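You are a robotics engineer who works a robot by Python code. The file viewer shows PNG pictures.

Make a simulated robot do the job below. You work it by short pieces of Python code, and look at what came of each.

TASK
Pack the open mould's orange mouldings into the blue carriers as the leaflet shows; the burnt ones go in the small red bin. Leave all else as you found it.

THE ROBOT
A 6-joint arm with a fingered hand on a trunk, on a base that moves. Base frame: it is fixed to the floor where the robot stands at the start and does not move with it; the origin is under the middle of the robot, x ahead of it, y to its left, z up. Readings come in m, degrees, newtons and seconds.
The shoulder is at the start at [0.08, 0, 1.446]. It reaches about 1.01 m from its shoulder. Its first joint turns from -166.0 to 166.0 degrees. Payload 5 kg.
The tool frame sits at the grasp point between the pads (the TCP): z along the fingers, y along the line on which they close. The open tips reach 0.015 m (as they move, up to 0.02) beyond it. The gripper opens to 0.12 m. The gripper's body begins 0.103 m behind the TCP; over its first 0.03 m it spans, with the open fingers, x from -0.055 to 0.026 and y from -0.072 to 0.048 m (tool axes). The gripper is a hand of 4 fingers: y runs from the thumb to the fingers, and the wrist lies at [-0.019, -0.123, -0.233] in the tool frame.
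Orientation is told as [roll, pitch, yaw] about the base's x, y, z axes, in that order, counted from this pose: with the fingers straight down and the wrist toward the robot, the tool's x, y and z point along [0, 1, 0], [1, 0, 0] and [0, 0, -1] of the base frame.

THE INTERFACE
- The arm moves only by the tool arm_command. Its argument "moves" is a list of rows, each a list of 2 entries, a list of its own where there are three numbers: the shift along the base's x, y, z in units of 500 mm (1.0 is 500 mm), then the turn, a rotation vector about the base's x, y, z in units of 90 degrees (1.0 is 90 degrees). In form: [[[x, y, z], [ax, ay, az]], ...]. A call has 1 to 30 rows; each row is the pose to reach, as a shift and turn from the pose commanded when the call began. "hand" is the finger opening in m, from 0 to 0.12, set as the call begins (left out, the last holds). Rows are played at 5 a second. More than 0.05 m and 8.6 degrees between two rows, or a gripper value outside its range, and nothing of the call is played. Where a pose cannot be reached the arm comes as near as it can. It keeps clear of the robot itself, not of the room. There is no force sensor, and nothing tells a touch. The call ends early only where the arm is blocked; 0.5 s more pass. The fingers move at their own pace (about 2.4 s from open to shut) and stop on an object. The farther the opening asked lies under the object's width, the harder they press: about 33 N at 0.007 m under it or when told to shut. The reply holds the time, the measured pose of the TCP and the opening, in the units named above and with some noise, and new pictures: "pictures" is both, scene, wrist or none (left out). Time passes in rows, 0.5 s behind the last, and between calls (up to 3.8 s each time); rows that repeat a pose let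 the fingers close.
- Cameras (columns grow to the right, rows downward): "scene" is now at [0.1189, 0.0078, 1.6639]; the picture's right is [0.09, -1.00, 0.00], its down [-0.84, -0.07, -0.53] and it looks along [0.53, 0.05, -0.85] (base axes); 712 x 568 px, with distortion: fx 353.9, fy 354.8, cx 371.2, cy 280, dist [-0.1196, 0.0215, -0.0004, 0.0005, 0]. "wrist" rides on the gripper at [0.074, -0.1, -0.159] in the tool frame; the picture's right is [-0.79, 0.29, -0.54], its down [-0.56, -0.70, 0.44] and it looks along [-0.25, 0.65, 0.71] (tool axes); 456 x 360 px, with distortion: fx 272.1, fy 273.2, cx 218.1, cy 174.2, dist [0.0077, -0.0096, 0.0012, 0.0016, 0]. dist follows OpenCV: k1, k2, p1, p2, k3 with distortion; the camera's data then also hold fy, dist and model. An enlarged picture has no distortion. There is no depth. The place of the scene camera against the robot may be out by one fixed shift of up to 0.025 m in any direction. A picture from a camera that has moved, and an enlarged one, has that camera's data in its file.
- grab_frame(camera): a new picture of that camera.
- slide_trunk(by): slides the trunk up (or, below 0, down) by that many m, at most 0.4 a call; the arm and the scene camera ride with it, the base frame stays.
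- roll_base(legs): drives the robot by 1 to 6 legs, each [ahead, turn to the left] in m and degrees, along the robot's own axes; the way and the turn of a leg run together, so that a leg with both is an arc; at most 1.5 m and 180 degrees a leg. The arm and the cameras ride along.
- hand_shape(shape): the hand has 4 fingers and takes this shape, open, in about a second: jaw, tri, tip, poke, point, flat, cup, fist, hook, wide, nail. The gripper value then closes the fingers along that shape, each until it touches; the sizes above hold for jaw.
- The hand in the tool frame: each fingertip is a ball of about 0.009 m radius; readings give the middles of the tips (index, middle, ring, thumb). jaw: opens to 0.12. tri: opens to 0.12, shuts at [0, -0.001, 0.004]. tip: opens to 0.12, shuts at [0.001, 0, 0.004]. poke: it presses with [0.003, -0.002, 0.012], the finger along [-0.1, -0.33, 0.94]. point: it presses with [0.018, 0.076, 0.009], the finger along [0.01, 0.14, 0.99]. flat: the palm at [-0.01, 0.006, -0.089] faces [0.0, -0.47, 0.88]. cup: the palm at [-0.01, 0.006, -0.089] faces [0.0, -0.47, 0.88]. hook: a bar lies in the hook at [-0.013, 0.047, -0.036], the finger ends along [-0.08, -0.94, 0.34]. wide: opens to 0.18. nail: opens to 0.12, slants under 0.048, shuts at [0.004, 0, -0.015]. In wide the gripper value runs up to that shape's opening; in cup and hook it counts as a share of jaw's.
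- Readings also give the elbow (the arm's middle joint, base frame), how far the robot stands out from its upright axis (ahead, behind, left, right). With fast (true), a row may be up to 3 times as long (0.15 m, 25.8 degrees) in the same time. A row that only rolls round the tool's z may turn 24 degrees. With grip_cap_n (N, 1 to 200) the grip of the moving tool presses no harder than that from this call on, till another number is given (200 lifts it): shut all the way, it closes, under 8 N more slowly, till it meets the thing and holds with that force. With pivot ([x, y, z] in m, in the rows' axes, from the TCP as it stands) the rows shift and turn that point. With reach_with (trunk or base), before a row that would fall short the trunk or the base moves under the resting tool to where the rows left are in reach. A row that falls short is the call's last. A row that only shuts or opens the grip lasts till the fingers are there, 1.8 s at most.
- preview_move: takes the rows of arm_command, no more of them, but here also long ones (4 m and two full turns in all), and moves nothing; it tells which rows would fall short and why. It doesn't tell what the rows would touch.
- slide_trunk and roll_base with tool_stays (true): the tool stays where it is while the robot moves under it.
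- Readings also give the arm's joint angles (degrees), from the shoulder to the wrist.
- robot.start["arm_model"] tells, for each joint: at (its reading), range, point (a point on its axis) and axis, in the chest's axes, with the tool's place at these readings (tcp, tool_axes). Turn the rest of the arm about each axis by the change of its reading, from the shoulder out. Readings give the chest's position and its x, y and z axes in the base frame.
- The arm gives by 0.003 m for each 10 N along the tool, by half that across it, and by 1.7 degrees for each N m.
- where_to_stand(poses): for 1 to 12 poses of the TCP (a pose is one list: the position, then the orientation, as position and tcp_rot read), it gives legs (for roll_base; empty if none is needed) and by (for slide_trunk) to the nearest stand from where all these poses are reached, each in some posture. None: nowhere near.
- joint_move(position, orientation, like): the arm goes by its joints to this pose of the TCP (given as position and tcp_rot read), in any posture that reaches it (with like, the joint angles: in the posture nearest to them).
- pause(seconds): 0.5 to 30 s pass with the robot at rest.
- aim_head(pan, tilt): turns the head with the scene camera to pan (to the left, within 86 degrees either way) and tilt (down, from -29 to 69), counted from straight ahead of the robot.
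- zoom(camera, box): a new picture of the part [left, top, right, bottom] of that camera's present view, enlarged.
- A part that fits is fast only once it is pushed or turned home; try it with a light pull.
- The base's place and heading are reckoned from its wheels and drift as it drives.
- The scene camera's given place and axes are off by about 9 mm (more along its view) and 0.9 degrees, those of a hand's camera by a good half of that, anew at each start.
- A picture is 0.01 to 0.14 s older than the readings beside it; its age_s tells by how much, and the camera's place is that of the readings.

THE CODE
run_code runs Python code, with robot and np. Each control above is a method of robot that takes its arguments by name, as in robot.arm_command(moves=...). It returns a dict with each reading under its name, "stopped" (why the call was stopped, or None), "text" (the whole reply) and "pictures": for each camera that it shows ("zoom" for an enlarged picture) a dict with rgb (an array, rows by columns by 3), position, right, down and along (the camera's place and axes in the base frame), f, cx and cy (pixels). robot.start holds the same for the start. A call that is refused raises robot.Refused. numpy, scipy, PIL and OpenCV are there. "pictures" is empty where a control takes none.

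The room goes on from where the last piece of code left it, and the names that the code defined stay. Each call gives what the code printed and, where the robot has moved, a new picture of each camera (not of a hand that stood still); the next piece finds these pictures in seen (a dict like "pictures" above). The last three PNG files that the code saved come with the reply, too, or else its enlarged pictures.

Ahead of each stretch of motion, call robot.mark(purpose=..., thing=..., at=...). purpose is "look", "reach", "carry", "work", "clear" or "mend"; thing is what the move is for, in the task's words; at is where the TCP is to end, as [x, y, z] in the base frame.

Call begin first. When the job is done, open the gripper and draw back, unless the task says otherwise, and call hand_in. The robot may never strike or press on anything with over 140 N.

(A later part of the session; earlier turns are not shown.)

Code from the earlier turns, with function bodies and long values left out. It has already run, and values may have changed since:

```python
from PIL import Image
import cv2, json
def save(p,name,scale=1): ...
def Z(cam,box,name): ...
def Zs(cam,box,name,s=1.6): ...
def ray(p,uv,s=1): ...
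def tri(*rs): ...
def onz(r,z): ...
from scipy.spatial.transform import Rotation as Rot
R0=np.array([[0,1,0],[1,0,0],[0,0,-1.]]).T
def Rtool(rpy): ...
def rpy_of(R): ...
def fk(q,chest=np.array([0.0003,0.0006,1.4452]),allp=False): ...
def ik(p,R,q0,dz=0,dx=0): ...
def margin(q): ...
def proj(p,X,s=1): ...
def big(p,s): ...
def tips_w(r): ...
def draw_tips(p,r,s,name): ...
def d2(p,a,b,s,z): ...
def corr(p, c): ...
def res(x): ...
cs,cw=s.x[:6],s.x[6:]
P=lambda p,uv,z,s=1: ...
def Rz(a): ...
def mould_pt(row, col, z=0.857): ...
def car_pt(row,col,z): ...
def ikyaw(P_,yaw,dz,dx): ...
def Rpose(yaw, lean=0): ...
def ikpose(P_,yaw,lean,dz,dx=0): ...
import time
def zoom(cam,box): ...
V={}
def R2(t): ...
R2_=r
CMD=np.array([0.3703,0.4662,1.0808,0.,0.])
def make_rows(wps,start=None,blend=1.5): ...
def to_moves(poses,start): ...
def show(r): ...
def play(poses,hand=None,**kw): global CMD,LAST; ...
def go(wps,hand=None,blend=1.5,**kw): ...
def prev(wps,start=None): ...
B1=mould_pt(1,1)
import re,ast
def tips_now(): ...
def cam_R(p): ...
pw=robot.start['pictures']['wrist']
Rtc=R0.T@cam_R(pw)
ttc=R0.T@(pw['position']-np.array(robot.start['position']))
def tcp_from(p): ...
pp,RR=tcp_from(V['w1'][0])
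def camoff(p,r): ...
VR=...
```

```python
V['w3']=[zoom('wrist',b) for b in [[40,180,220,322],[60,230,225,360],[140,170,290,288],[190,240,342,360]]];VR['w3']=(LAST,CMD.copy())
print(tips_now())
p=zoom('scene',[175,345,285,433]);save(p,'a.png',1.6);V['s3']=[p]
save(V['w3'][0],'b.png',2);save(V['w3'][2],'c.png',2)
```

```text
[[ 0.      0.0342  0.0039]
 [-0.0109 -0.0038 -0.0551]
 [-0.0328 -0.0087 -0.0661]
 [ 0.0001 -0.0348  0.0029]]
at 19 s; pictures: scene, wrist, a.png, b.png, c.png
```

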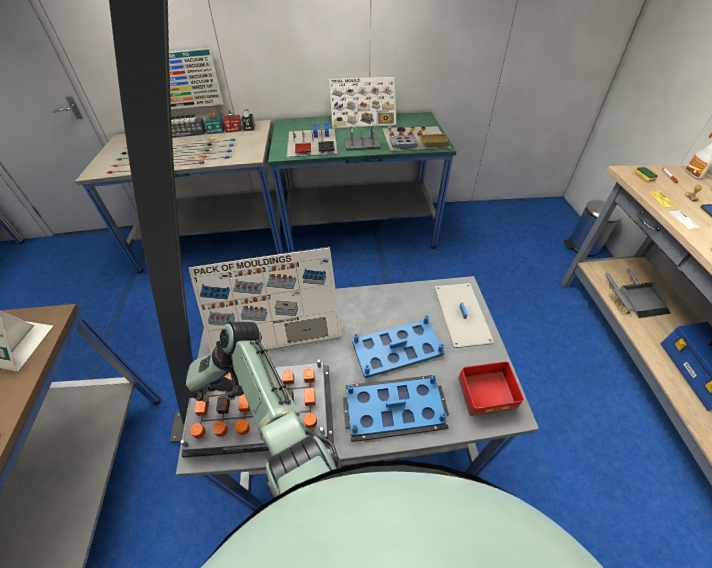

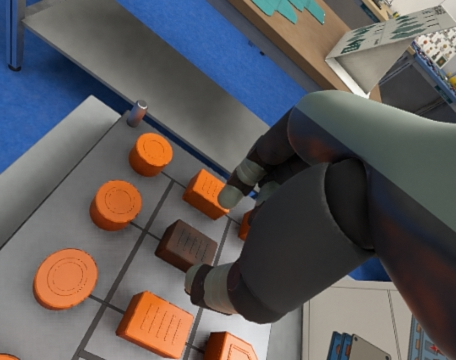

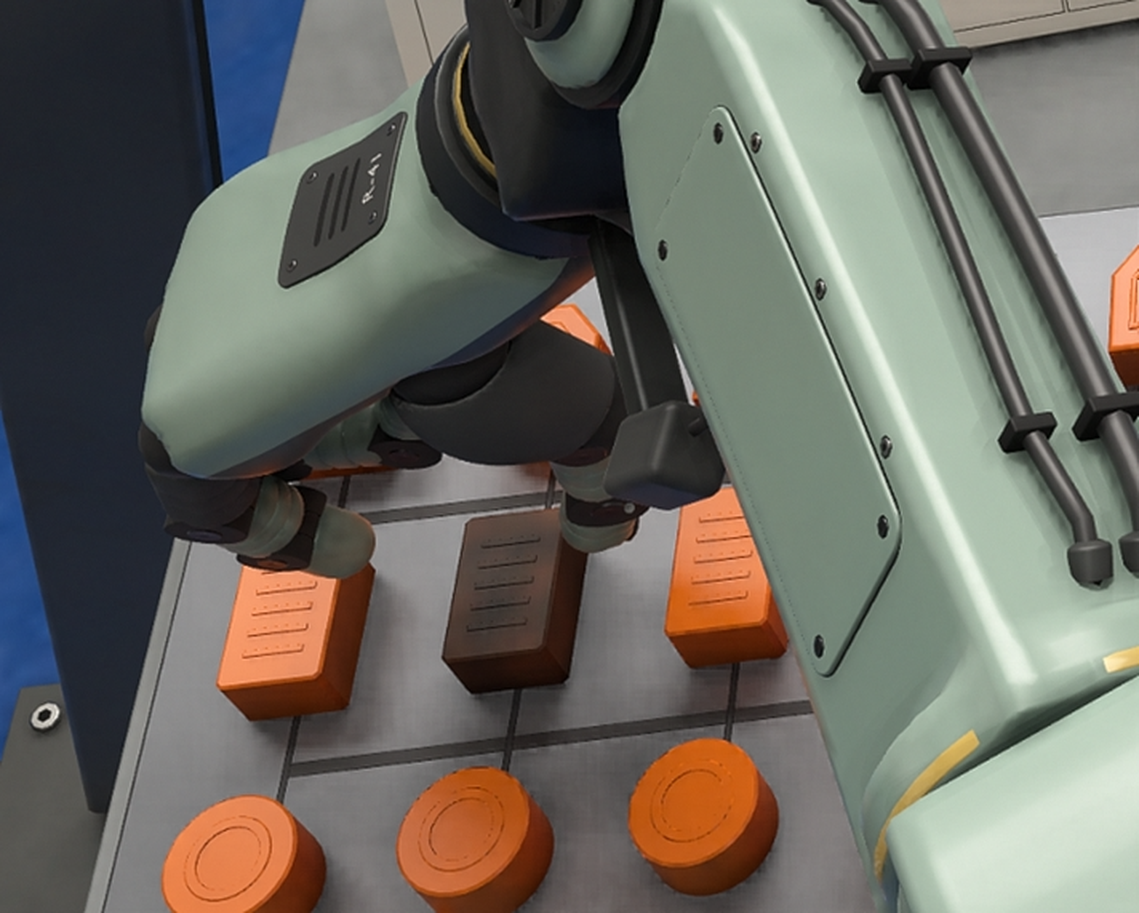

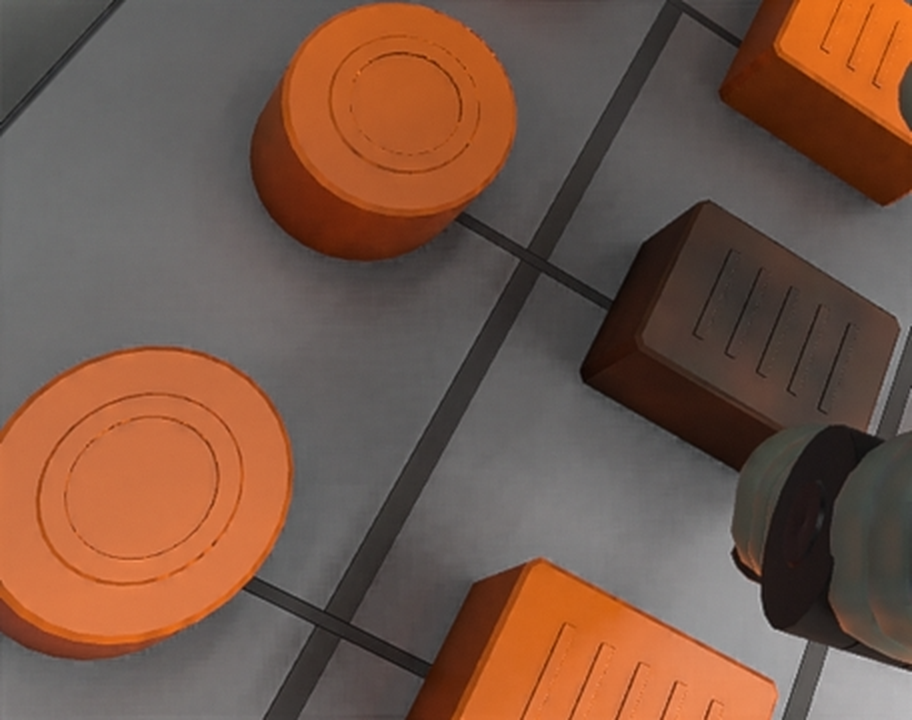

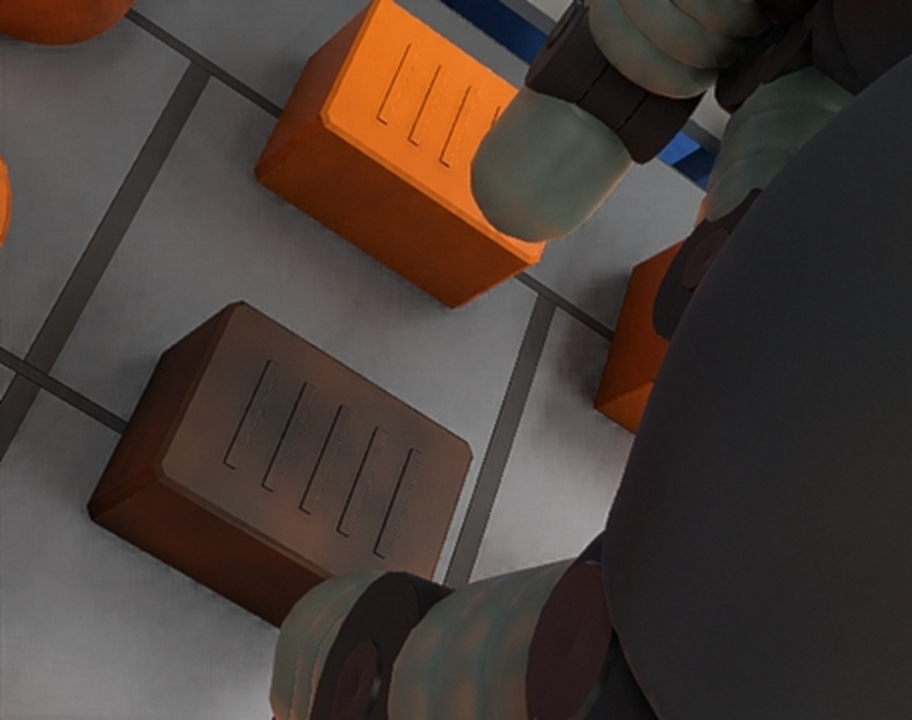

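```python
from scipy.ndimage import map_coordinates, gaussian_filter, gaussian_filter1d
from scipy.spatial import ConvexHull
G=dict(mx=0.4002,my=0.4757,myaw=10.7,mz=0.843,prow=0.069,pcol=0.0605,prow2=0.138,
       hR=0.023,hB=0.023,hH=0.023,rR=0.017,LB=0.042,WB=0.027,LH=0.0375,WH=0.028,SH=0.026,NH=0.012,
       c1x=0.535,c1y=-0.05,c1yaw=10.7,cz=0.811,c2x=0.736,c2y=-0.056,c2yaw=21,ca=0.0375,cb=0.0588,
       prR=0.018,pLB=0.045,pWB=0.03,pLH=0.041,pWH=0.032,pSH=0.028,pNH=0.014,pHo=0.0)
def poly(kind,g,pre='',ins=0.):
    if kind=='R':
        a=np.arange(40)*2*np.pi/40;return (g[pre+'rR']-ins)*np.stack([np.cos(a),np.sin(a)],1)
    if kind=='B':
        l,w=g[pre+'LB']/2-ins,g[pre+'WB']/2-ins;c=0.0008 if pre=='' else 0
        if c==0: return np.array([[l,w],[-l,w],[-l,-w],[l,-w]])
        return np.array([[l,w-c],[l-c,w],[-l+c,w],[-l,w-c],[-l,-w+c],[-l+c,-w],[l-c,-w],[l,-w+c]])
    l,w,s,n=g[pre+'LH']/2,g[pre+'WH']/2,g[pre+'SH'],g[pre+'NH']/2
    return np.array([[l-ins,n-.4*ins],[-l+s-.4*ins,w-ins],[-l+ins,w-ins],[-l+ins,-w+ins],[-l+s-.4*ins,-w+ins],[l-ins,-n+.4*ins]])
BEV=0.0008
def part_verts(kind,g,h):
    a=poly(kind,g,ins=BEV);b=poly(kind,g);n=len(a)
    return np.r_[np.c_[a,np.zeros(n)],np.c_[b,np.full(n,-BEV)],np.c_[b,np.full(n,-h)]]
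def Rz(a):
    a=np.radians(a);c,s=np.cos(a),np.sin(a);return np.array([[c,-s,0],[s,c,0],[0,0,1]])
KINDS='RBH'
def slot(g,row,col):
    k=KINDS[row];u=[0,g['prow'],g['prow2']][row]
    return np.array([g['mx'],g['my'],g['mz']+g['h'+k]])+Rz(g['myaw'])@np.array([u+g.get('du%d%d'%(row,col),0),-g['pcol']*col+g.get('dv%d%d'%(row,col),0),0])
LAY={1:['RBHR','RHBR'],2:['HRBH','HBRH']}
def pocket(g,c,row,col):
    k=LAY[c][row][col];yaw=g['c%dyaw'%c];z=g.get('c%dz'%c,g['cz'])
    u=(g['ca']+(g['pHo'] if k=='H' else 0))*(2*row-1)
    return k,np.array([g['c%dx'%c],g['c%dy'%c],z])+Rz(yaw)@np.array([u,-g['cb']*(col-1.5),0]),yaw+180*row
def obj_verts(g,o):
    if o[0]=='m':
        k=KINDS[o[1]];return slot(g,o[1],o[2])+part_verts(k,g,g['h'+k])@Rz(g['myaw']).T
    if o[0]=='p':
        k,c,yaw=pocket(g,*o[1:]);P_=poly(k,g,'p');return c+np.c_[P_,np.zeros(len(P_))]@Rz(yaw).T
def pj(t,pose,X):
    c=(X-pose[0])@pose[1];return np.stack([t['f']*c[:,0]/c[:,2]+t['cx'],t['f']*c[:,1]/c[:,2]+t['cy']],1),c[:,2]
def fimg(t):
    if '_f' not in t: t['_f']=gaussian_filter(np.asarray(t['rgb'],np.float32),(0.6,0.6,0))
    return t['_f']
def is_orange(c): return (c[...,0]>1.45*c[...,2]+8)&(c[...,0]>1.2*c[...,1])&(c[...,0]>45)
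def is_blue(c): return (c[...,2]>1.35*c[...,0]+5)&(c[...,2]>c[...,1]+8)&(c[...,2]>70)
def measure(t,pose,Xv,mode,win,step=0.0015,minlen=0.0):
    uv,dep=pj(t,pose,Xv);H,W=t['rgb'].shape[:2]
    if dep.min()<0.03 or uv[:,0].max()<0 or uv[:,0].min()>W or uv[:,1].max()<0 or uv[:,1].min()>H: return None
    ppm=t['f']/dep.mean();hv=ConvexHull(uv).vertices;cen=uv[hv].mean(0)
    I=[];J=[];Pp=[];N=[]
    for i,j in zip(hv,np.roll(hv,-1)):
        d=uv[j]-uv[i];L=np.linalg.norm(d)
        if L<0.0012*ppm: continue
        n=np.array([d[1],-d[0]])/L
        if n@(uv[i]-cen)<0:n=-n
        k=max(1,int(L/(step*ppm))); ss=(np.arange(k)+.5)/k
        if k>4: ss=ss[1:-1]
        for s_ in ss: I.append(i);J.append(j);Pp.append(uv[i]+s_*d);N.append(n)
    if not I: return None
    I,J,Pp,N=map(np.array,(I,J,Pp,N))
    wpx=max(2.5,win*ppm);pad=max(3,0.0007*ppm);ss=np.arange(-wpx-pad,wpx+pad+.01,0.5)
    S=Pp[:,None]+ss[None,:,None]*N[:,None]
    ok=(S[...,0].min(1)>1)&(S[...,0].max(1)<W-2)&(S[...,1].min(1)>1)&(S[...,1].max(1)<H-2)
    F=fimg(t);C=np.stack([map_coordinates(F[...,c],[S[...,1],S[...,0]],order=1,mode='nearest') for c in range(3)],-1)
    if mode=='orange': f=-(C[...,0]-C[...,2])/(C.sum(-1)+40)*400
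    elif mode=='pocket': f=C[...,2]*0.6+C[...,1]*0.4
    elif mode=='blue': f=-(C[...,2]-C[...,0])/(C.sum(-1)+40)*400
    elif mode=='dark': f=C.mean(-1)
    elif mode=='light': f=-C.mean(-1)
    gr=gaussian_filter1d(f,1.5,axis=1,order=1)*2
    npad=int(pad*2);g2=gr.copy();g2[:,:npad]=-1;g2[:,-npad:]=-1
    k=g2.argmax(1);ar=np.arange(len(k));k=np.clip(k,npad,len(ss)-npad-1)
    a,b,c=gr[ar,k-1],gr[ar,k],gr[ar,k+1];den=a-2*b+c
    ok&=(den<-1e-6)&(b>=a)&(b>=c);off=ss[k]+0.25*(a-c)/np.where(den<-1e-6,den,-1)
    ci=C[ar,k-npad];co=C[ar,k+npad]
    if mode=='orange': ok&=is_orange(ci)&~is_orange(co)&(b>8)
    elif mode=='pocket': ok&=is_blue(co)&(b>3)&~is_orange(ci)&(co[:,2]>ci[:,2]+12)
    elif mode=='blue': ok&=is_blue(ci)&~is_blue(co)&(b>6)
    else: ok&=b>5
    if ok.sum()<3: return None
    return dict(I=I[ok],J=J[ok],E=(Pp+off[:,None]*N)[ok],N=N[ok],ppm=ppm,off=off[ok]/ppm)
def edge_res(t,pose,Xv,m):
    uv,_=pj(t,pose,Xv);a=uv[m['I']];d=uv[m['J']]-a
    n=np.stack([d[:,1],-d[:,0]],1)/np.linalg.norm(d,axis=1)[:,None];n*=np.sign((n*m['N']).sum(1))[:,None]
    return ((m['E']-a)*n).sum(1)/m['ppm']*1000   # mm, + = image edge lies outside the model
def pose_corr(pos,R,c): return pos+R@c[:3],R@Rot.from_rotvec(c[3:]).as_matrix()
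def overlay(t,pose,objs,name,s=2,ms=None):
    im=big(t,s)
    for Xv in objs:
        uv,dep=pj(t,pose,Xv)
        if dep.min()<0.03: continue
        hv=ConvexHull(uv).vertices
        cv2.polylines(im,[np.round(((uv[hv]+.5)*s-.5)*8).astype(np.int32)],True,(0,255,0),1,cv2.LINE_AA,3)
    for m in ms or []:
        for e in m['E']: cv2.circle(im,tuple(np.round(((e+.5)*s-.5)*8).astype(int).tolist()),10,(255,255,0),-1,cv2.LINE_AA,3)
    if name: Image.fromarray(im).save(name)
    return im
MOBJ=[('m',r_,c_) for r_ in range(3) for c_ in range(6) if (r_,c_) not in [(1,1),(1,4)]]
POBJ=[('p',c,r_,k) for c in (1,2) for r_ in range(2) for k in range(4)]
def rep_pose(t,c): return pose_corr(np.array(t['position'],float),cam_R(t),c)
allv=[obj_verts(G,o) for o in MOBJ+POBJ]
ims=[overlay(V[k][i],rep_pose(V[k][i],cs),allv,None,1) for k,i in [('s1',0),('s1',1),('s1',2),('s1',3)]]
Image.fromarray(np.vstack([np.hstack(ims[:2]),np.hstack(ims[2:])])).save('a.png')
ims=[overlay(V[k][i],rep_pose(V[k][i],cw),allv,None,1) for k,i in [('w0',0),('w0',1),('w1',0),('w1',2),('w2',0),('w3',0)]]
Image.fromarray(np.vstack([np.hstack(ims[:3]),np.hstack(ims[3:])])).save('b.png')
```

```text
at 19 s; pictures: a.png, b.png
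```

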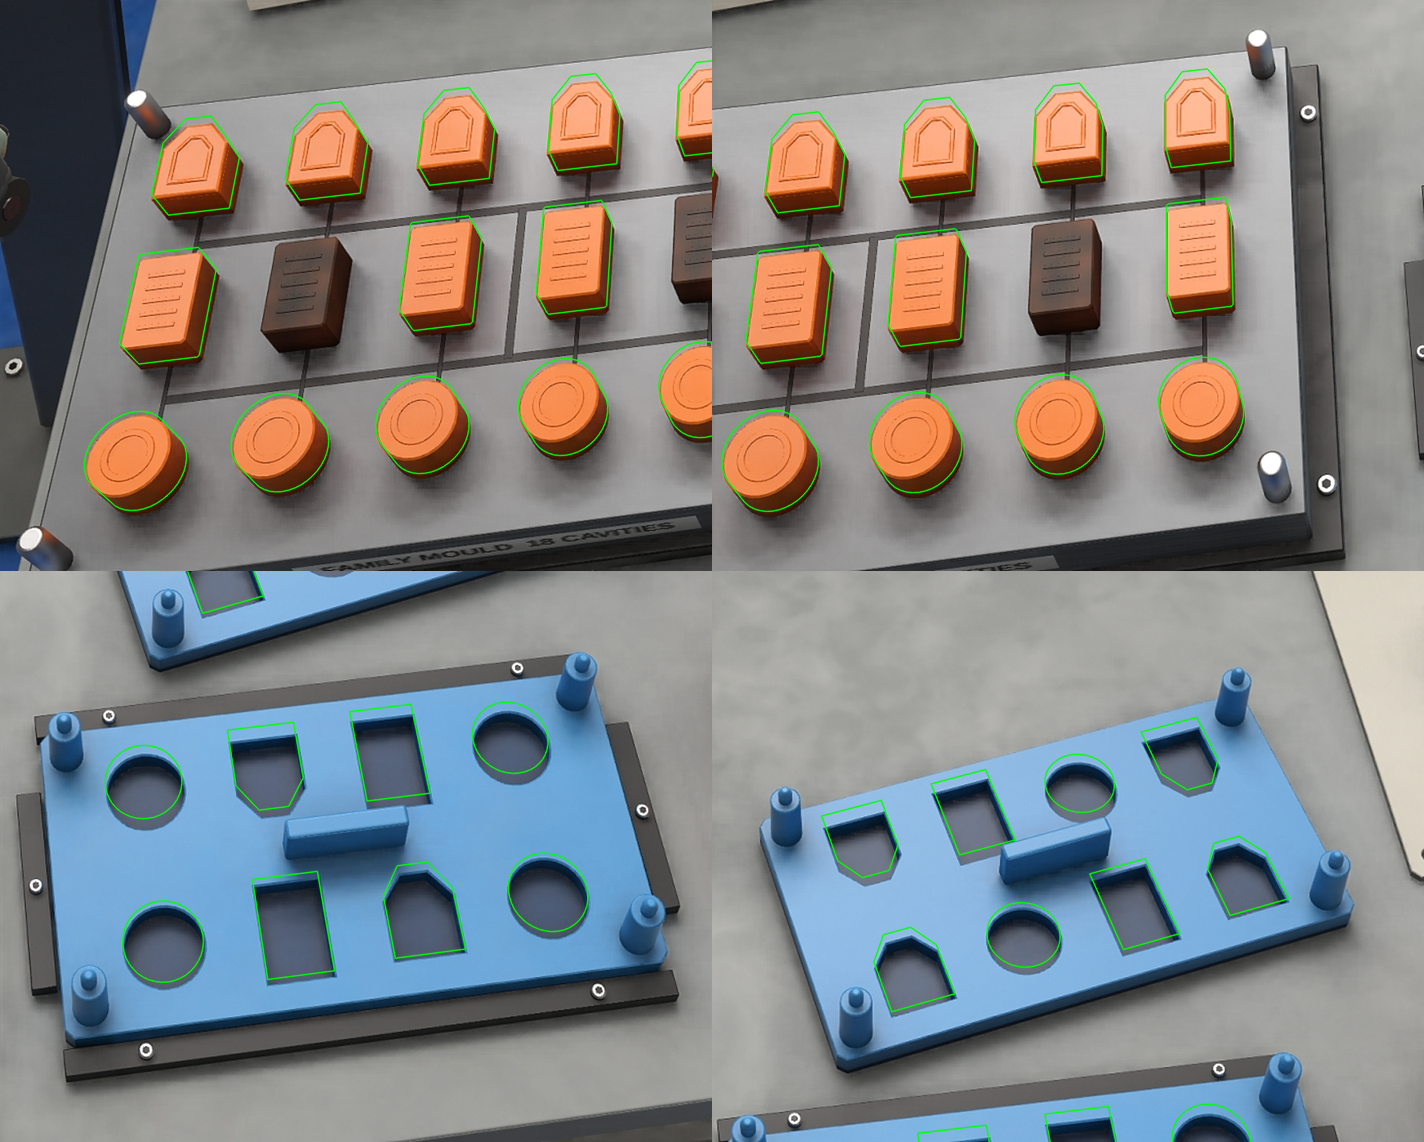

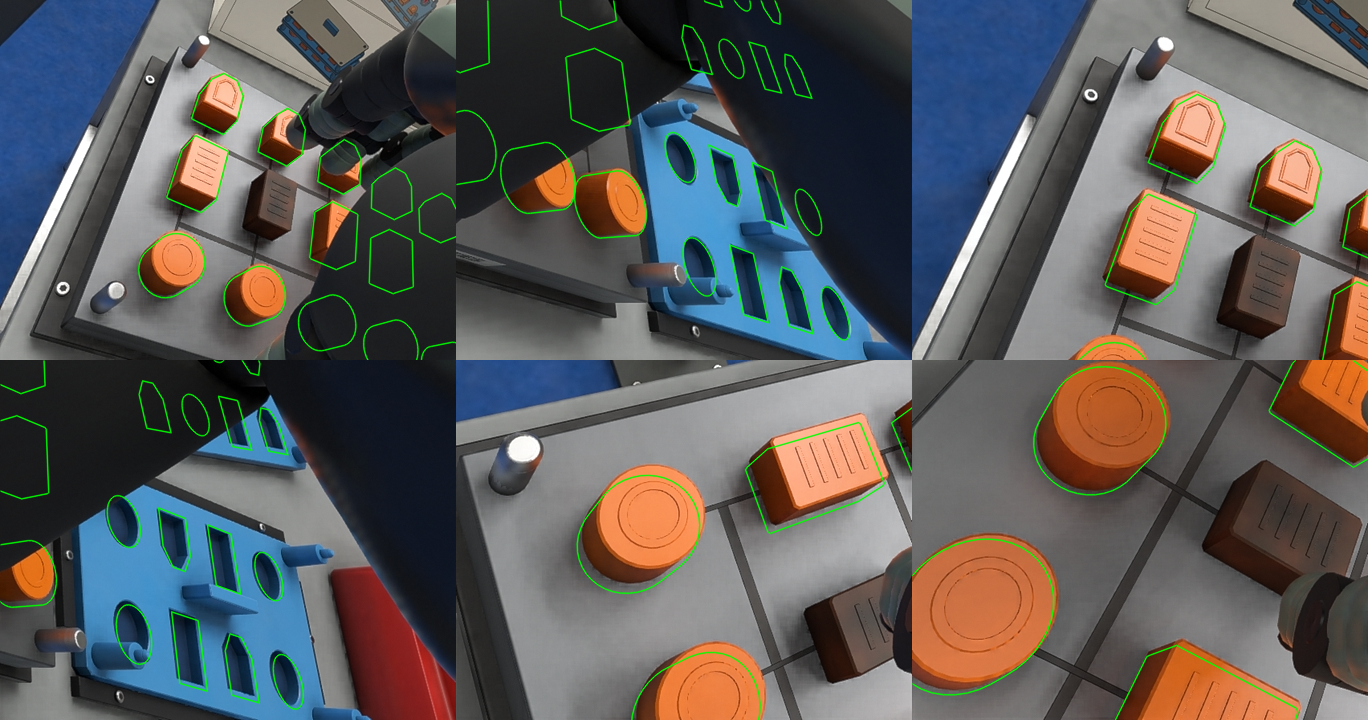

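```python
TNOM=np.array([0.0742,-0.1008,-0.1585])
def tcp_estimates(k):
    r,c=VR[k];t=V[k][0]
    E={'cmd':(c[:3],Rpose(c[3],c[4])),'read':(np.array(r['position']),Rtool(r['tcp_rot'])),'fk':fk(r['joint angles'],np.array(r['chest position']))}
    U,_,Vt=np.linalg.svd(E['fk'][1]);E['fk']=(E['fk'][0],U@Vt)
    Rt=cam_R(t)@Rtc.T;E['cam']=(np.array(t['position'])-Rt@TNOM,Rt)
    return E
VIEW={}
def add_view(k,objs,kind='w',tips=False):
    if kind=='w':
        E=tcp_estimates(k);p=np.mean([e[0] for e in E.values()],0);R=Rot.from_matrix([e[1] for e in E.values()]).mean().as_matrix()
    else: p,R=np.array(V[k][0]['position'],float),cam_R(V[k][0])
    VIEW[k]=dict(kind=kind,p=p,R=R,objs=objs,tips=tips)
    for i in range(6): G.setdefault('%s_%d'%(k,i),0.)
def gv(g,k): return np.array([g['%s_%d'%(k,i)] for i in range(6)])
def view_tcp(g,k):
    v=VIEW[k];return pose_corr(v['p'],v['R'],gv(g,k))
def mount(g): return pose_corr(TNOM,Rtc,gv(g,'cw'))
def view_pose(g,k):
    v=VIEW[k]
    if v['kind']=='s': return pose_corr(v['p'],v['R'],gv(g,'cs')+gv(g,k))
    p,R=view_tcp(g,k);t,Rm=mount(g);return p+R@t,R@Rm
for i in range(6): G['cs_%d'%i]=cs[i];G['cw_%d'%i]=cw[i]
for k in ['w0','w1','w2','w3']: add_view(k,MOBJ+(POBJ if k in('w0','w1') else []))
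for k in ['s0','s1']: add_view(k,MOBJ+POBJ,'s')
def prior(n):
    a,_,b=n.rpartition('_')
    if a=='cs': return 0,(0.02 if int(b)<3 else 0.012)
    if a=='cw': return 0,(0.004 if int(b)<3 else 0.007)
    if a in VIEW:
        if VIEW[a]['kind']=='s': return 0,(0.003 if int(b)<3 else 0.002)
        return 0,(0.0005 if int(b)<3 else 0.0012)
    if n[:2] in('du','dv'): return 0,0.0005
    return None
MODE={'m':'orange','p':'pocket'}
def ba(names,views,wins=(0.005,0.003,0.0015,0.001),sig=0.25,verbose=True,extra=None,iters=2):
    for win in wins:
        M={}
        for k in views:
            pose=view_pose(G,k);M[k]=[]
            for o in VIEW[k]['objs']:
                Xv=obj_verts(G,o)
                for t in V[k]:
                    m=measure(t,pose,Xv,MODE[o[0]],win)
                    if m: M[k].append((o,t,m))
        def rview(g,k,cache):
            pose=view_pose(g,k);out=[np.zeros(0)]
            for o,t,m in M[k]:
                if o not in cache: cache[o]=obj_verts(g,o)
                out.append(edge_res(t,pose,cache[o],m))
            return np.concatenate(out)
        for it in range(iters):
            c0={};r0={k:rview(G,k,c0) for k in views};rr=np.concatenate([r0[k] for k in views])
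            J=np.zeros((len(rr),len(names)));e0=extra(G) if extra else np.zeros(0);Je=np.zeros((len(e0),len(names)))
            for j,n in enumerate(names):
                g=dict(G);h=1e-3 if 'yaw' in n else 1e-6;g[n]+=h;a=n.rpartition('_')[0]
                cc=c0 if a else {}
                J[:,j]=np.concatenate([(rview(g,k,cc)-r0[k])/h if (a not in VIEW or a==k) else np.zeros(len(r0[k])) for k in views])
                if extra: Je[:,j]=(extra(g)-e0)/h
            sc=max(sig,win*1000/4);w=1/(1+(rr/sc)**2)**2/ (sig*4)**2   # neighbours' errors are correlated
            A=J.T@(J*w[:,None])+Je.T@Je;b=-J.T@(rr*w)-Je.T@e0
            for j,n in enumerate(names):
                pr=prior(n)
                if pr: A[j,j]+=1/pr[1]**2;b[j]-=(G[n]-pr[0])/pr[1]**2
                else: A[j,j]+=1/(5 if 'yaw' in n else 0.02)**2
            dx=np.linalg.solve(A,b)
            for n,d in zip(names,dx): G[n]+=d
        if verbose: print(win,{k:(len(r0[k]),round(float(np.median(np.abs(r0[k]))),3)) for k in views if len(r0[k])})
    ba.sd=dict(zip(names,np.sqrt(np.diag(np.linalg.inv(A)))));ba.M=M
def pr(names): print({n:(round(G[n]*(1 if 'yaw' in n else 1000),2),round(ba.sd.get(n,0)*(1 if 'yaw' in n else 1000),2)) for n in names})
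GEO=[n for n in G if '_' not in n]
six=lambda k:['%s_%d'%(k,i) for i in range(6)]
t0=time.time()
views=list(VIEW)
names=GEO+six('cs')+six('cw')+sum([six(k) for k in views],[])
ba(names,views,wins=(0.006,0.004,0.002,0.001));print(time.time()-t0)
for n in names: G[n]=float(G[n])
def pr(names): print(' '.join('%s=%.2f(%.2f)'%(n,G[n]*(1 if 'yaw' in n else 1000),ba.sd.get(n,0)*(1 if 'yaw' in n else 1000)) for n in names))
pr(GEO);pr(six('cs'));pr(six('cw'))
for k in views: pr(six(k))
allv=[obj_verts(G,o) for o in MOBJ+POBJ]
ims=[overlay(V[k][i],view_pose(G,k),allv,None,1) for k,i in [('s1',0),('s1',1),('s1',2),('s1',3)]]
Image.fromarray(np.vstack([np.hstack(ims[:2]),np.hstack(ims[2:])])).save('a.png')
ims=[overlay(V[k][i],view_pose(G,k),allv,None,1) for k,i in [('w0',0),('w2',3),('w1',0),('w1',2),('w2',0),('w3',0)]]
Image.fromarray(np.vstack([np.hstack(ims[:3]),np.hstack(ims[3:])])).save('b.png')
```

```text
0.006 {'w0': (896, 0.288), 'w1': (1095, 0.221), 'w2': (619, 0.169), 'w3': (378, 0.093), 's0': (2565, 0.141), 's1': (3029, 0.172)}
0.004 {'w0': (884, 0.27), 'w1': (1096, 0.206), 'w2': (643, 0.106), 'w3': (397, 0.087), 's0': (2564, 0.124), 's1': (3034, 0.108)}
0.002 {'w0': (865, 0.259), 'w1': (1105, 0.197), 'w2': (647, 0.096), 'w3': (411, 0.08), 's0': (2564, 0.116), 's1': (3051, 0.102)}
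0.001 {'w0': (866, 0.244), 'w1': (1105, 0.184), 'w2': (647, 0.085), 'w3': (419, 0.073), 's0': (2573, 0.11), 's1': (3058, 0.098)}
17.60921621322632
mx=401.68(0.46) my=476.19(0.45) myaw=10.63(0.29) mz=844.84(3.98) prow=68.07(0.31) pcol=60.27(0.26) prow2=136.34(0.61) hR=23.98(0.26) hB=24.80(0.27) hH=24.23(0.27) rR=16.86(0.09) LB=41.46(0.24) WB=27.41(0.15) LH=35.47(0.25) WH=29.45(0.17) SH=24.65(0.25) NH=12.16(0.49) c1x=533.45(2.84) c1y=-47.41(2.43) c1yaw=10.65(0.29) cz=813.71(4.06) c2x=733.02(3.15) c2y=-52.95(2.82) c2yaw=21.23(0.29) ca=36.22(0.17) cb=58.15(0.26) prR=18.17(0.10) pLB=44.22(0.27) pWB=30.22(0.18) pLH=38.60(0.25) pWH=32.22(0.19) pSH=26.67(0.39) pNH=12.79(0.66) pHo=-0.10(0.11)
cs_0=-3.69(3.55) cs_1=11.19(3.81) cs_2=-15.95(4.88) cs_3=-5.29(1.95) cs_4=5.01(3.44) cs_5=-9.53(4.22)
cw_0=1.72(2.18) cw_1=-1.38(1.86) cw_2=2.61(2.73) cw_3=-3.78(2.94) cw_4=-0.14(2.43) cw_5=-2.22(3.70)
w0_0=-0.10(0.35) w0_1=0.21(0.38) w0_2=-0.03(0.36) w0_3=-0.08(1.05) w0_4=0.53(0.88) w0_5=0.06(0.76)
w1_0=0.16(0.35) w1_1=0.04(0.37) w1_2=-0.23(0.44) w1_3=-0.02(1.00) w1_4=-0.68(0.87) w1_5=0.40(0.73)
w2_0=0.04(0.33) w2_1=-0.44(0.33) w2_2=0.43(0.34) w2_3=0.44(1.11) w2_4=0.19(1.07) w2_5=-0.56(0.86)
w3_0=-0.12(0.45) w3_1=0.24(0.45) w3_2=-0.16(0.43) w3_3=-0.19(1.13) w3_4=-0.10(1.15) w3_5=0.12(0.93)
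s0_0=-0.13(2.16) s0_1=1.01(2.25) s0_2=0.69(2.15) s0_3=-0.56(1.51) s0_4=0.14(1.49) s0_5=-0.29(1.46)
s1_0=0.05(2.16) s1_1=-0.76(2.25) s1_2=-1.05(2.15) s1_3=0.41(1.51) s1_4=-0.00(1.51) s1_5=0.02(1.44)
at 19 s; pictures: a.png, b.png
```

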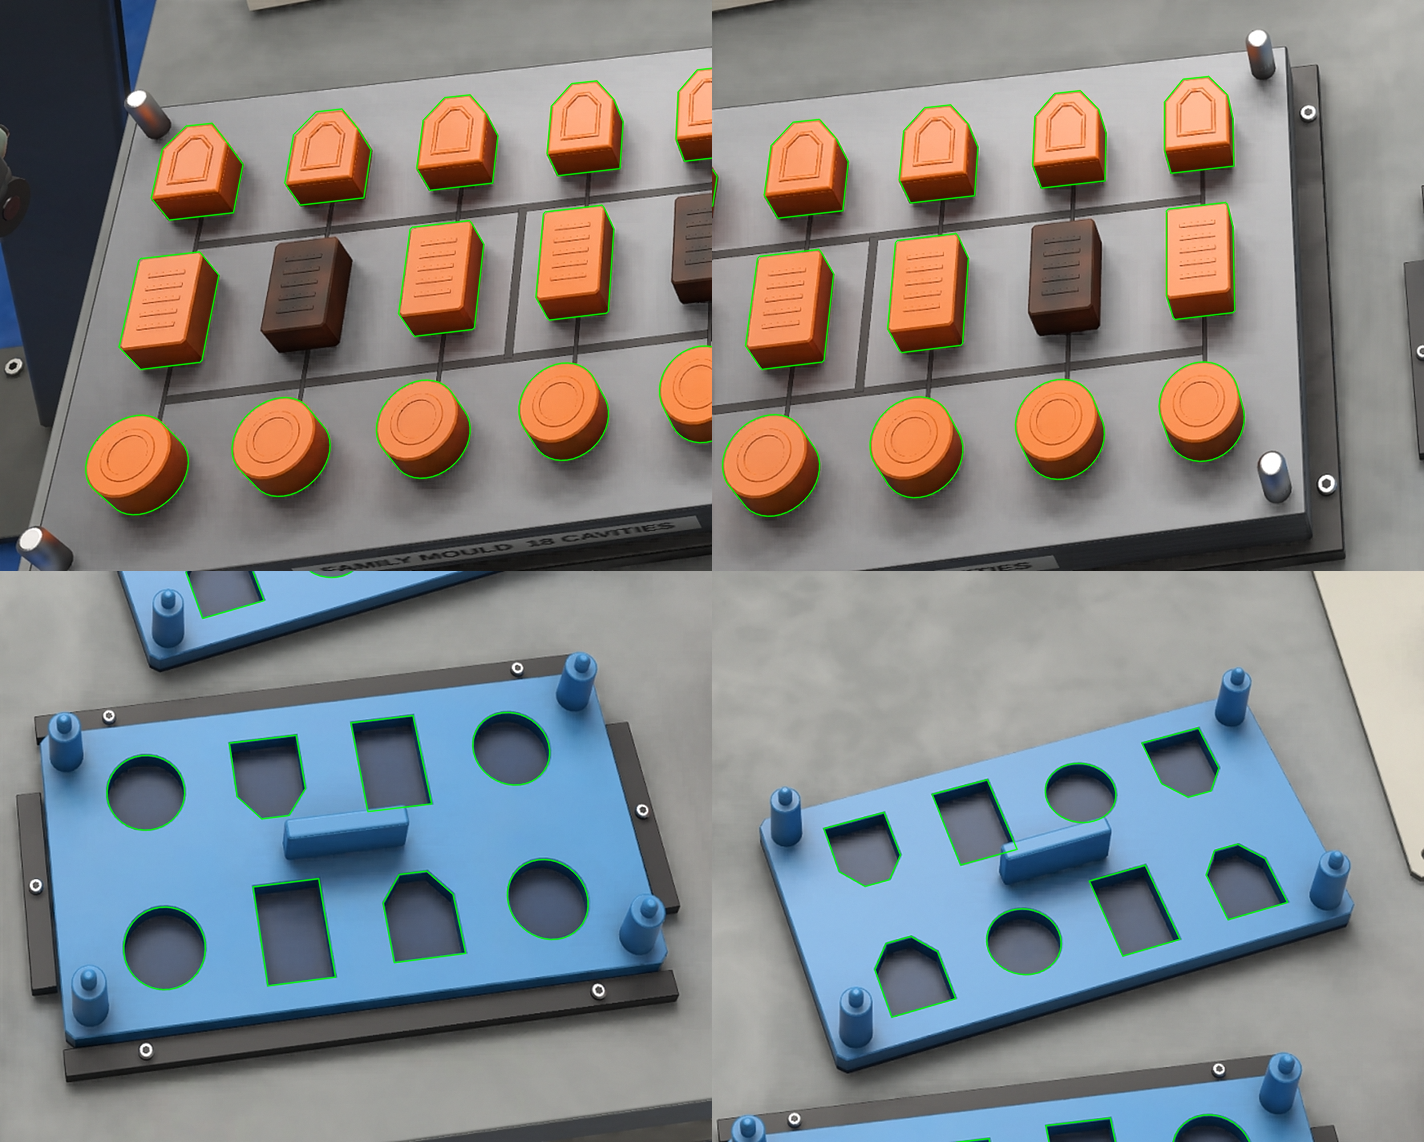

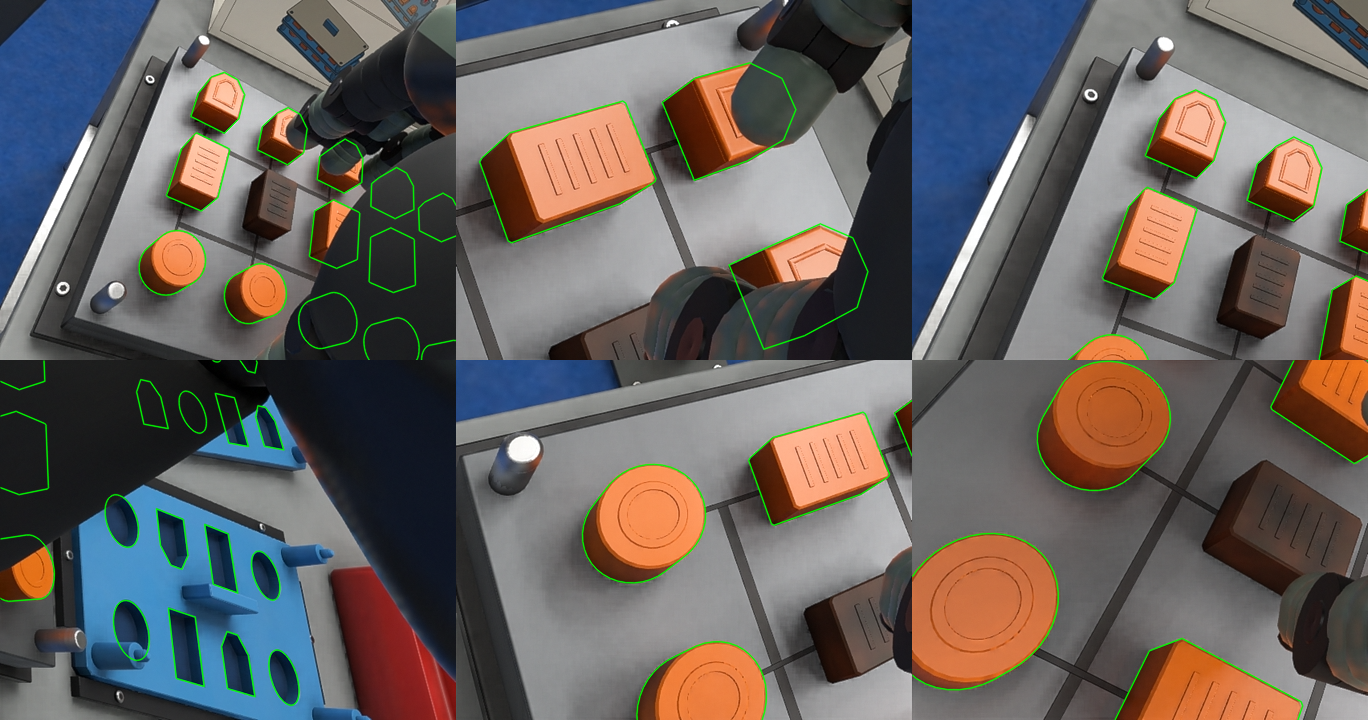

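```python
FIX=dict(pcol=0.060,prow=0.068,prow2=0.136,cb=0.058,ca=0.036,pHo=0.)
G.update(FIX);GEO2=[n for n in GEO if n not in FIX]
names=GEO2+six('cs')+six('cw')+sum([six(k) for k in views],[])
ba(names,views,wins=(0.002,0.001));pr(GEO2);pr(six('cw'));pr(six('cs'))
def tipdraw(t,pose,tcp,tips,s=2,rad=(0.009,)):
    im=big(t,s)
    for f in (0,3):
        X=tcp[0]+tcp[1]@np.array(tips[f]);uv,d=pj(t,pose,X[None])
        dirn=(X-pose[0]);D=np.linalg.norm(dirn);dirn/=D
        e1=np.cross(dirn,[0,0,1.]);e1/=np.linalg.norm(e1);e2=np.cross(dirn,e1);a=np.linspace(0,2*np.pi,60)
        for rr in rad:
            c=pj(t,pose,X+rr*(np.cos(a)[:,None]*e1+np.sin(a)[:,None]*e2))[0]
            cv2.polylines(im,[np.round(((c+.5)*s-.5)*8).astype(np.int32)],True,(255,255,0),1,cv2.LINE_AA,3)
    return im
tp=LAST['fingertips']
pz=zoom('wrist',[200,165,276,225]);ps=zoom('scene',[195,380,250,424])
Image.fromarray(tipdraw(pz,view_pose(G,'w3'),view_tcp(G,'w3'),tp)).save('a.png')
Image.fromarray(tipdraw(ps,view_pose(G,'s1'),view_tcp(G,'w3'),tp,1.5)).save('b.png')
for k in ['w0','w1','w2','w3']:
    p,R=view_tcp(G,k)
    print(k,{n:(((e[0]-p)*1000).round(1).tolist(),Rot.from_matrix(e[1]@R.T).as_rotvec(degrees=True).round(2).tolist()) for n,e in tcp_estimates(k).items()})
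```

```text
0.002 {'w0': (865, 0.243), 'w1': (1105, 0.194), 'w2': (648, 0.107), 'w3': (416, 0.071), 's0': (2570, 0.122), 's1': (3059, 0.116)}
0.001 {'w0': (864, 0.188), 'w1': (1100, 0.191), 'w2': (646, 0.078), 'w3': (420, 0.06), 's0': (2569, 0.106), 's1': (3039, 0.099)}
mx=401.83(0.42) my=476.13(0.45) myaw=10.64(0.29) mz=846.20(3.75) hR=24.05(0.23) hB=24.49(0.24) hH=23.92(0.23) rR=16.77(0.04) LB=41.46(0.15) WB=27.37(0.09) LH=35.49(0.16) WH=29.41(0.10) SH=24.60(0.23) NH=12.10(0.48) c1x=533.31(2.79) c1y=-45.45(0.63) c1yaw=10.66(0.29) cz=815.19(3.76) c2x=732.30(2.82) c2y=-51.05(1.54) c2yaw=21.25(0.29) prR=18.11(0.06) pLB=44.17(0.18) pWB=30.14(0.12) pLH=38.46(0.16) pWH=32.13(0.12) pSH=26.57(0.36) pNH=12.75(0.62)
cw_0=2.22(2.14) cw_1=-1.60(1.81) cw_2=2.91(2.69) cw_3=-3.31(2.92) cw_4=-0.17(2.43) cw_5=-2.21(3.69)
cs_0=-6.69(2.87) cs_1=11.62(3.76) cs_2=-13.96(3.90) cs_3=-4.75(1.86) cs_4=6.26(3.38) cs_5=-9.99(4.21)
w0 {'cmd': ([-0.0, -0.2, 0.1], [-0.05, 0.01, -0.01]), 'read': ([-0.0, 0.1, 0.2], [-0.05, 0.01, -0.01]), 'fk': ([0.1, 0.7, -0.2], [-0.01, -0.01, 0.01]), 'cam': ([-1.0, -0.2, -0.6], [-0.05, 0.01, -0.01])}
w1 {'cmd': ([-0.1, -0.8, 0.2], [0.01, 0.03, 0.01]), 'read': ([0.0, -1.1, 0.2], [0.01, 0.03, 0.01]), 'fk': ([0.2, 0.4, -0.1], [0.01, 0.07, 0.05]), 'cam': ([-0.2, 0.6, -0.4], [0.14, -0.1, 0.04])}
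w2 {'cmd': ([0.3, -0.5, -0.3], [-0.08, -0.09, -0.23]), 'read': ([0.2, 0.5, 1.2], [-0.01, -0.01, -0.03]), 'fk': ([0.8, 0.5, -0.2], [-0.0, -0.01, 0.07]), 'cam': ([0.1, 1.0, 1.4], [0.16, 0.03, 0.06])}
w3 {'cmd': ([-0.6, -0.5, -0.7], [-0.1, 0.07, 0.07]), 'read': ([-0.2, -0.5, -0.1], [0.02, -0.01, -0.03]), 'fk': ([1.2, -0.2, -0.2], [-0.02, -0.08, 0.0]), 'cam': ([-0.7, -0.0, -0.5], [0.07, 0.04, 0.01])}
at 19 s; pictures: a.png, b.png
```

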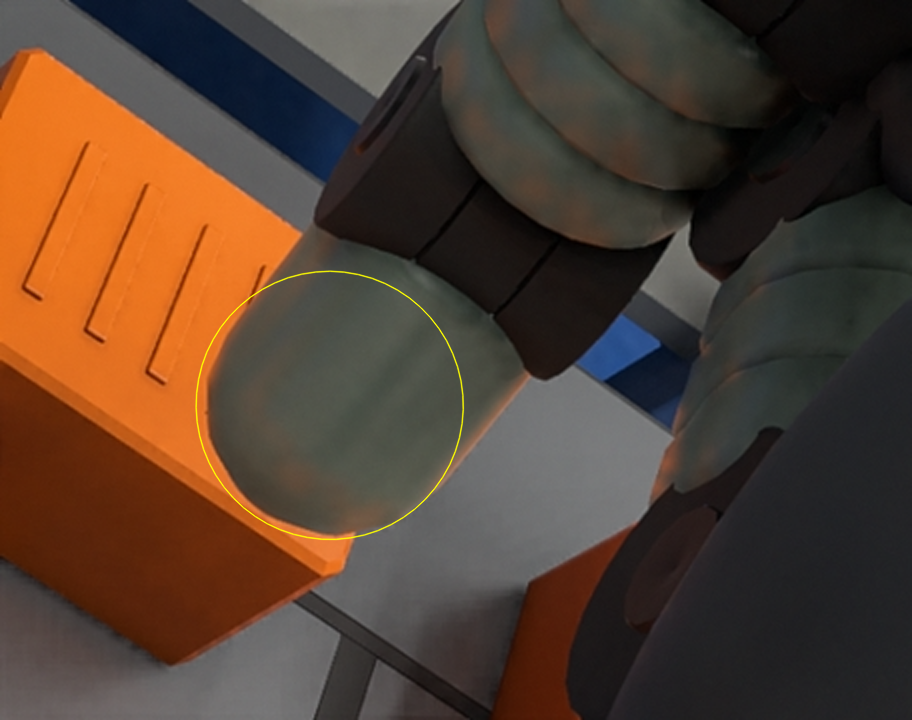

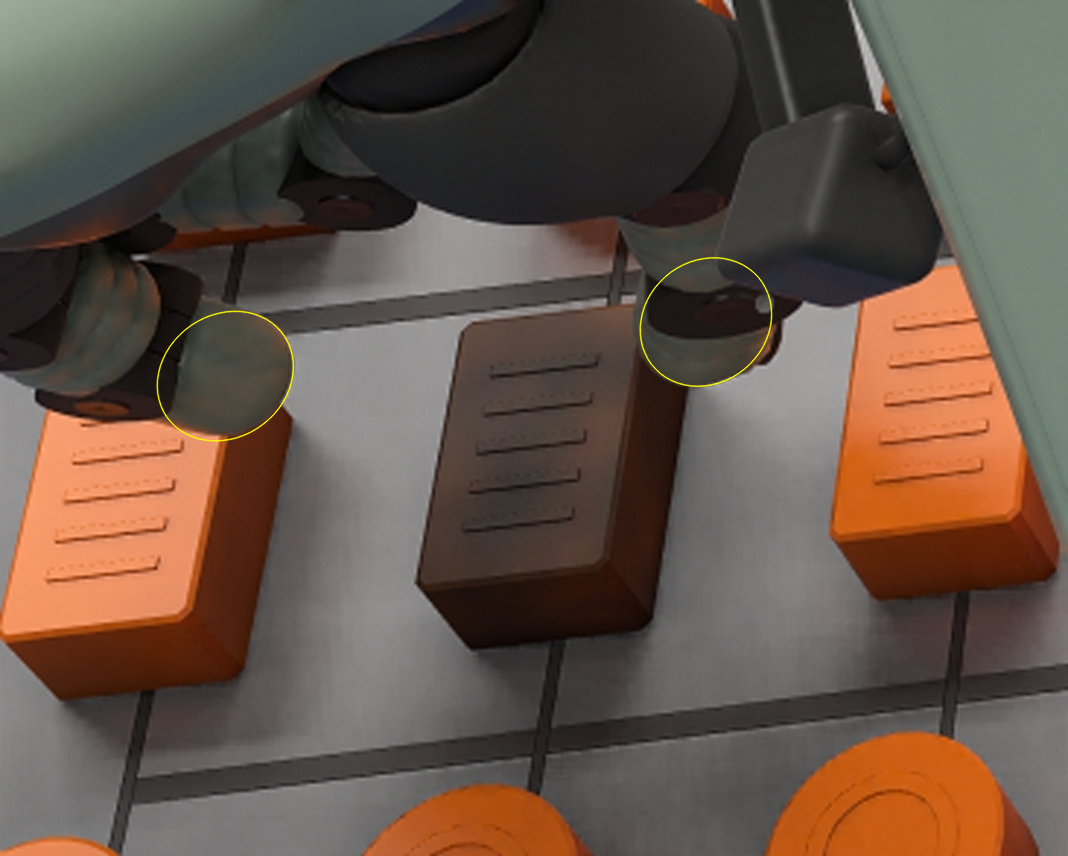

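```python
TIPOBS=[('w3',pz,np.array([337,402.])/2-.25,'w3',tp[0]),('s1',ps,np.array([226,372.])/1.5-.17,'w3',tp[0])]
def extra(g):
    out=[]
    for k,t,uv,kt,tip in TIPOBS:
        p,R=view_tcp(g,kt);u,d=pj(t,view_pose(g,k),(p+R@np.array(tip))[None]);out+=list((u[0]-uv)*d[0]/t['f']/0.0005)
    return np.array(out)
ba(names,views,wins=(0.001,),extra=extra);pr(GEO2);pr(six('cw'))
S=slot(G,1,1);print(S)
YM=G['myaw']+90
GD=0.0055   # TCP below the top of a part
robot.mark(purpose='reach',thing='burnt moulding',at=[float(S[0]),float(S[1]),float(S[2]-GD)])
go([[S[0],S[1]-0.0004,0.885,YM,0,0.02],[S[0],S[1]-0.0004,S[2]-GD,YM,0,0.012]],hand=0.044)
pa_=zoom('scene',[190,380,260,436]);save(pa_,'a.png',1.3)
r=play([CMD],hand=0.0,grip_cap_n=15)
robot.mark(purpose='carry',thing='burnt moulding',at=[0.585,-0.33,0.83])
go([[CMD[0],CMD[1],CMD[2]+0.014,YM,0,0.008],[CMD[0],CMD[1],0.915,YM,0,0.025]])
pb_=zoom('wrist',[150,170,290,280]);save(pb_,'b.png',2)
pc_=zoom('scene',[190,372,260,428]);save(pc_,'c.png',1.3)
```

```text
0.001 {'w0': (865, 0.16), 'w1': (1098, 0.185), 'w2': (646, 0.076), 'w3': (417, 0.062), 's0': (2571, 0.102), 's1': (3042, 0.096)}
mx=401.84(0.41) my=476.26(0.38) myaw=10.65(0.29) mz=845.49(0.83) hR=24.02(0.23) hB=24.40(0.24) hH=23.86(0.23) rR=16.77(0.04) LB=41.51(0.15) WB=27.41(0.10) LH=35.52(0.16) WH=29.42(0.10) SH=24.61(0.23) NH=12.12(0.47) c1x=533.38(2.74) c1y=-45.28(0.59) c1yaw=10.67(0.29) cz=814.40(0.92) c2x=732.36(2.78) c2y=-50.83(1.51) c2yaw=21.26(0.29) prR=18.10(0.06) pLB=44.13(0.18) pWB=30.15(0.12) pLH=38.44(0.16) pWH=32.13(0.12) pSH=26.55(0.36) pNH=12.71(0.62)
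cw_0=1.81(0.59) cw_1=-1.44(0.82) cw_2=3.53(0.76) cw_3=-3.38(2.87) cw_4=-0.36(2.41) cw_5=-2.33(3.66)
[0.4798 0.4299 0.8699]
t 20.2 pos [0.4802, 0.4303, 0.8649] rot [0.0, 0.0, 100.7] err mm [0.4 0.8 0.5] w 0.0417 tips [-0.0002, 0.0304, 0.0048] [0.0002, -0.0312, 0.0042] q [-35.2, 26.1, 0.0, 53.9, 36.5, -67.3, -76.1] chest [0.0007, 0.0005, 1.5431] 
t 21.7 pos [0.4802, 0.4308, 0.8649] rot [-0.1, -0.1, 100.6] err mm [0.4 1.3 0.5] w 0.0233 tips [0.0034, 0.0192, 0.0046] [-0.0002, -0.0218, 0.003] q [-35.3, 26.1, 0.0, 53.9, 36.5, -67.2, -76.1] chest [0.0007, 0.0008, 1.5431] 
t 23.2 pos [0.4787, 0.4293, 0.9161] rot [-0.1, 0.0, 100.6] err mm [-1.1 -0.2  1.1] w 0.0222 tips [0.0011, 0.019, 0.0052] [-0.0002, -0.0218, 0.003] q [-35.3, 23.9, 0.0, 66.0, 34.4, -75.3, -70.0] chest [0.0007, 0.0004, 1.5431]
at 23 s; pictures: scene, wrist, a.png, b.png, c.png
```

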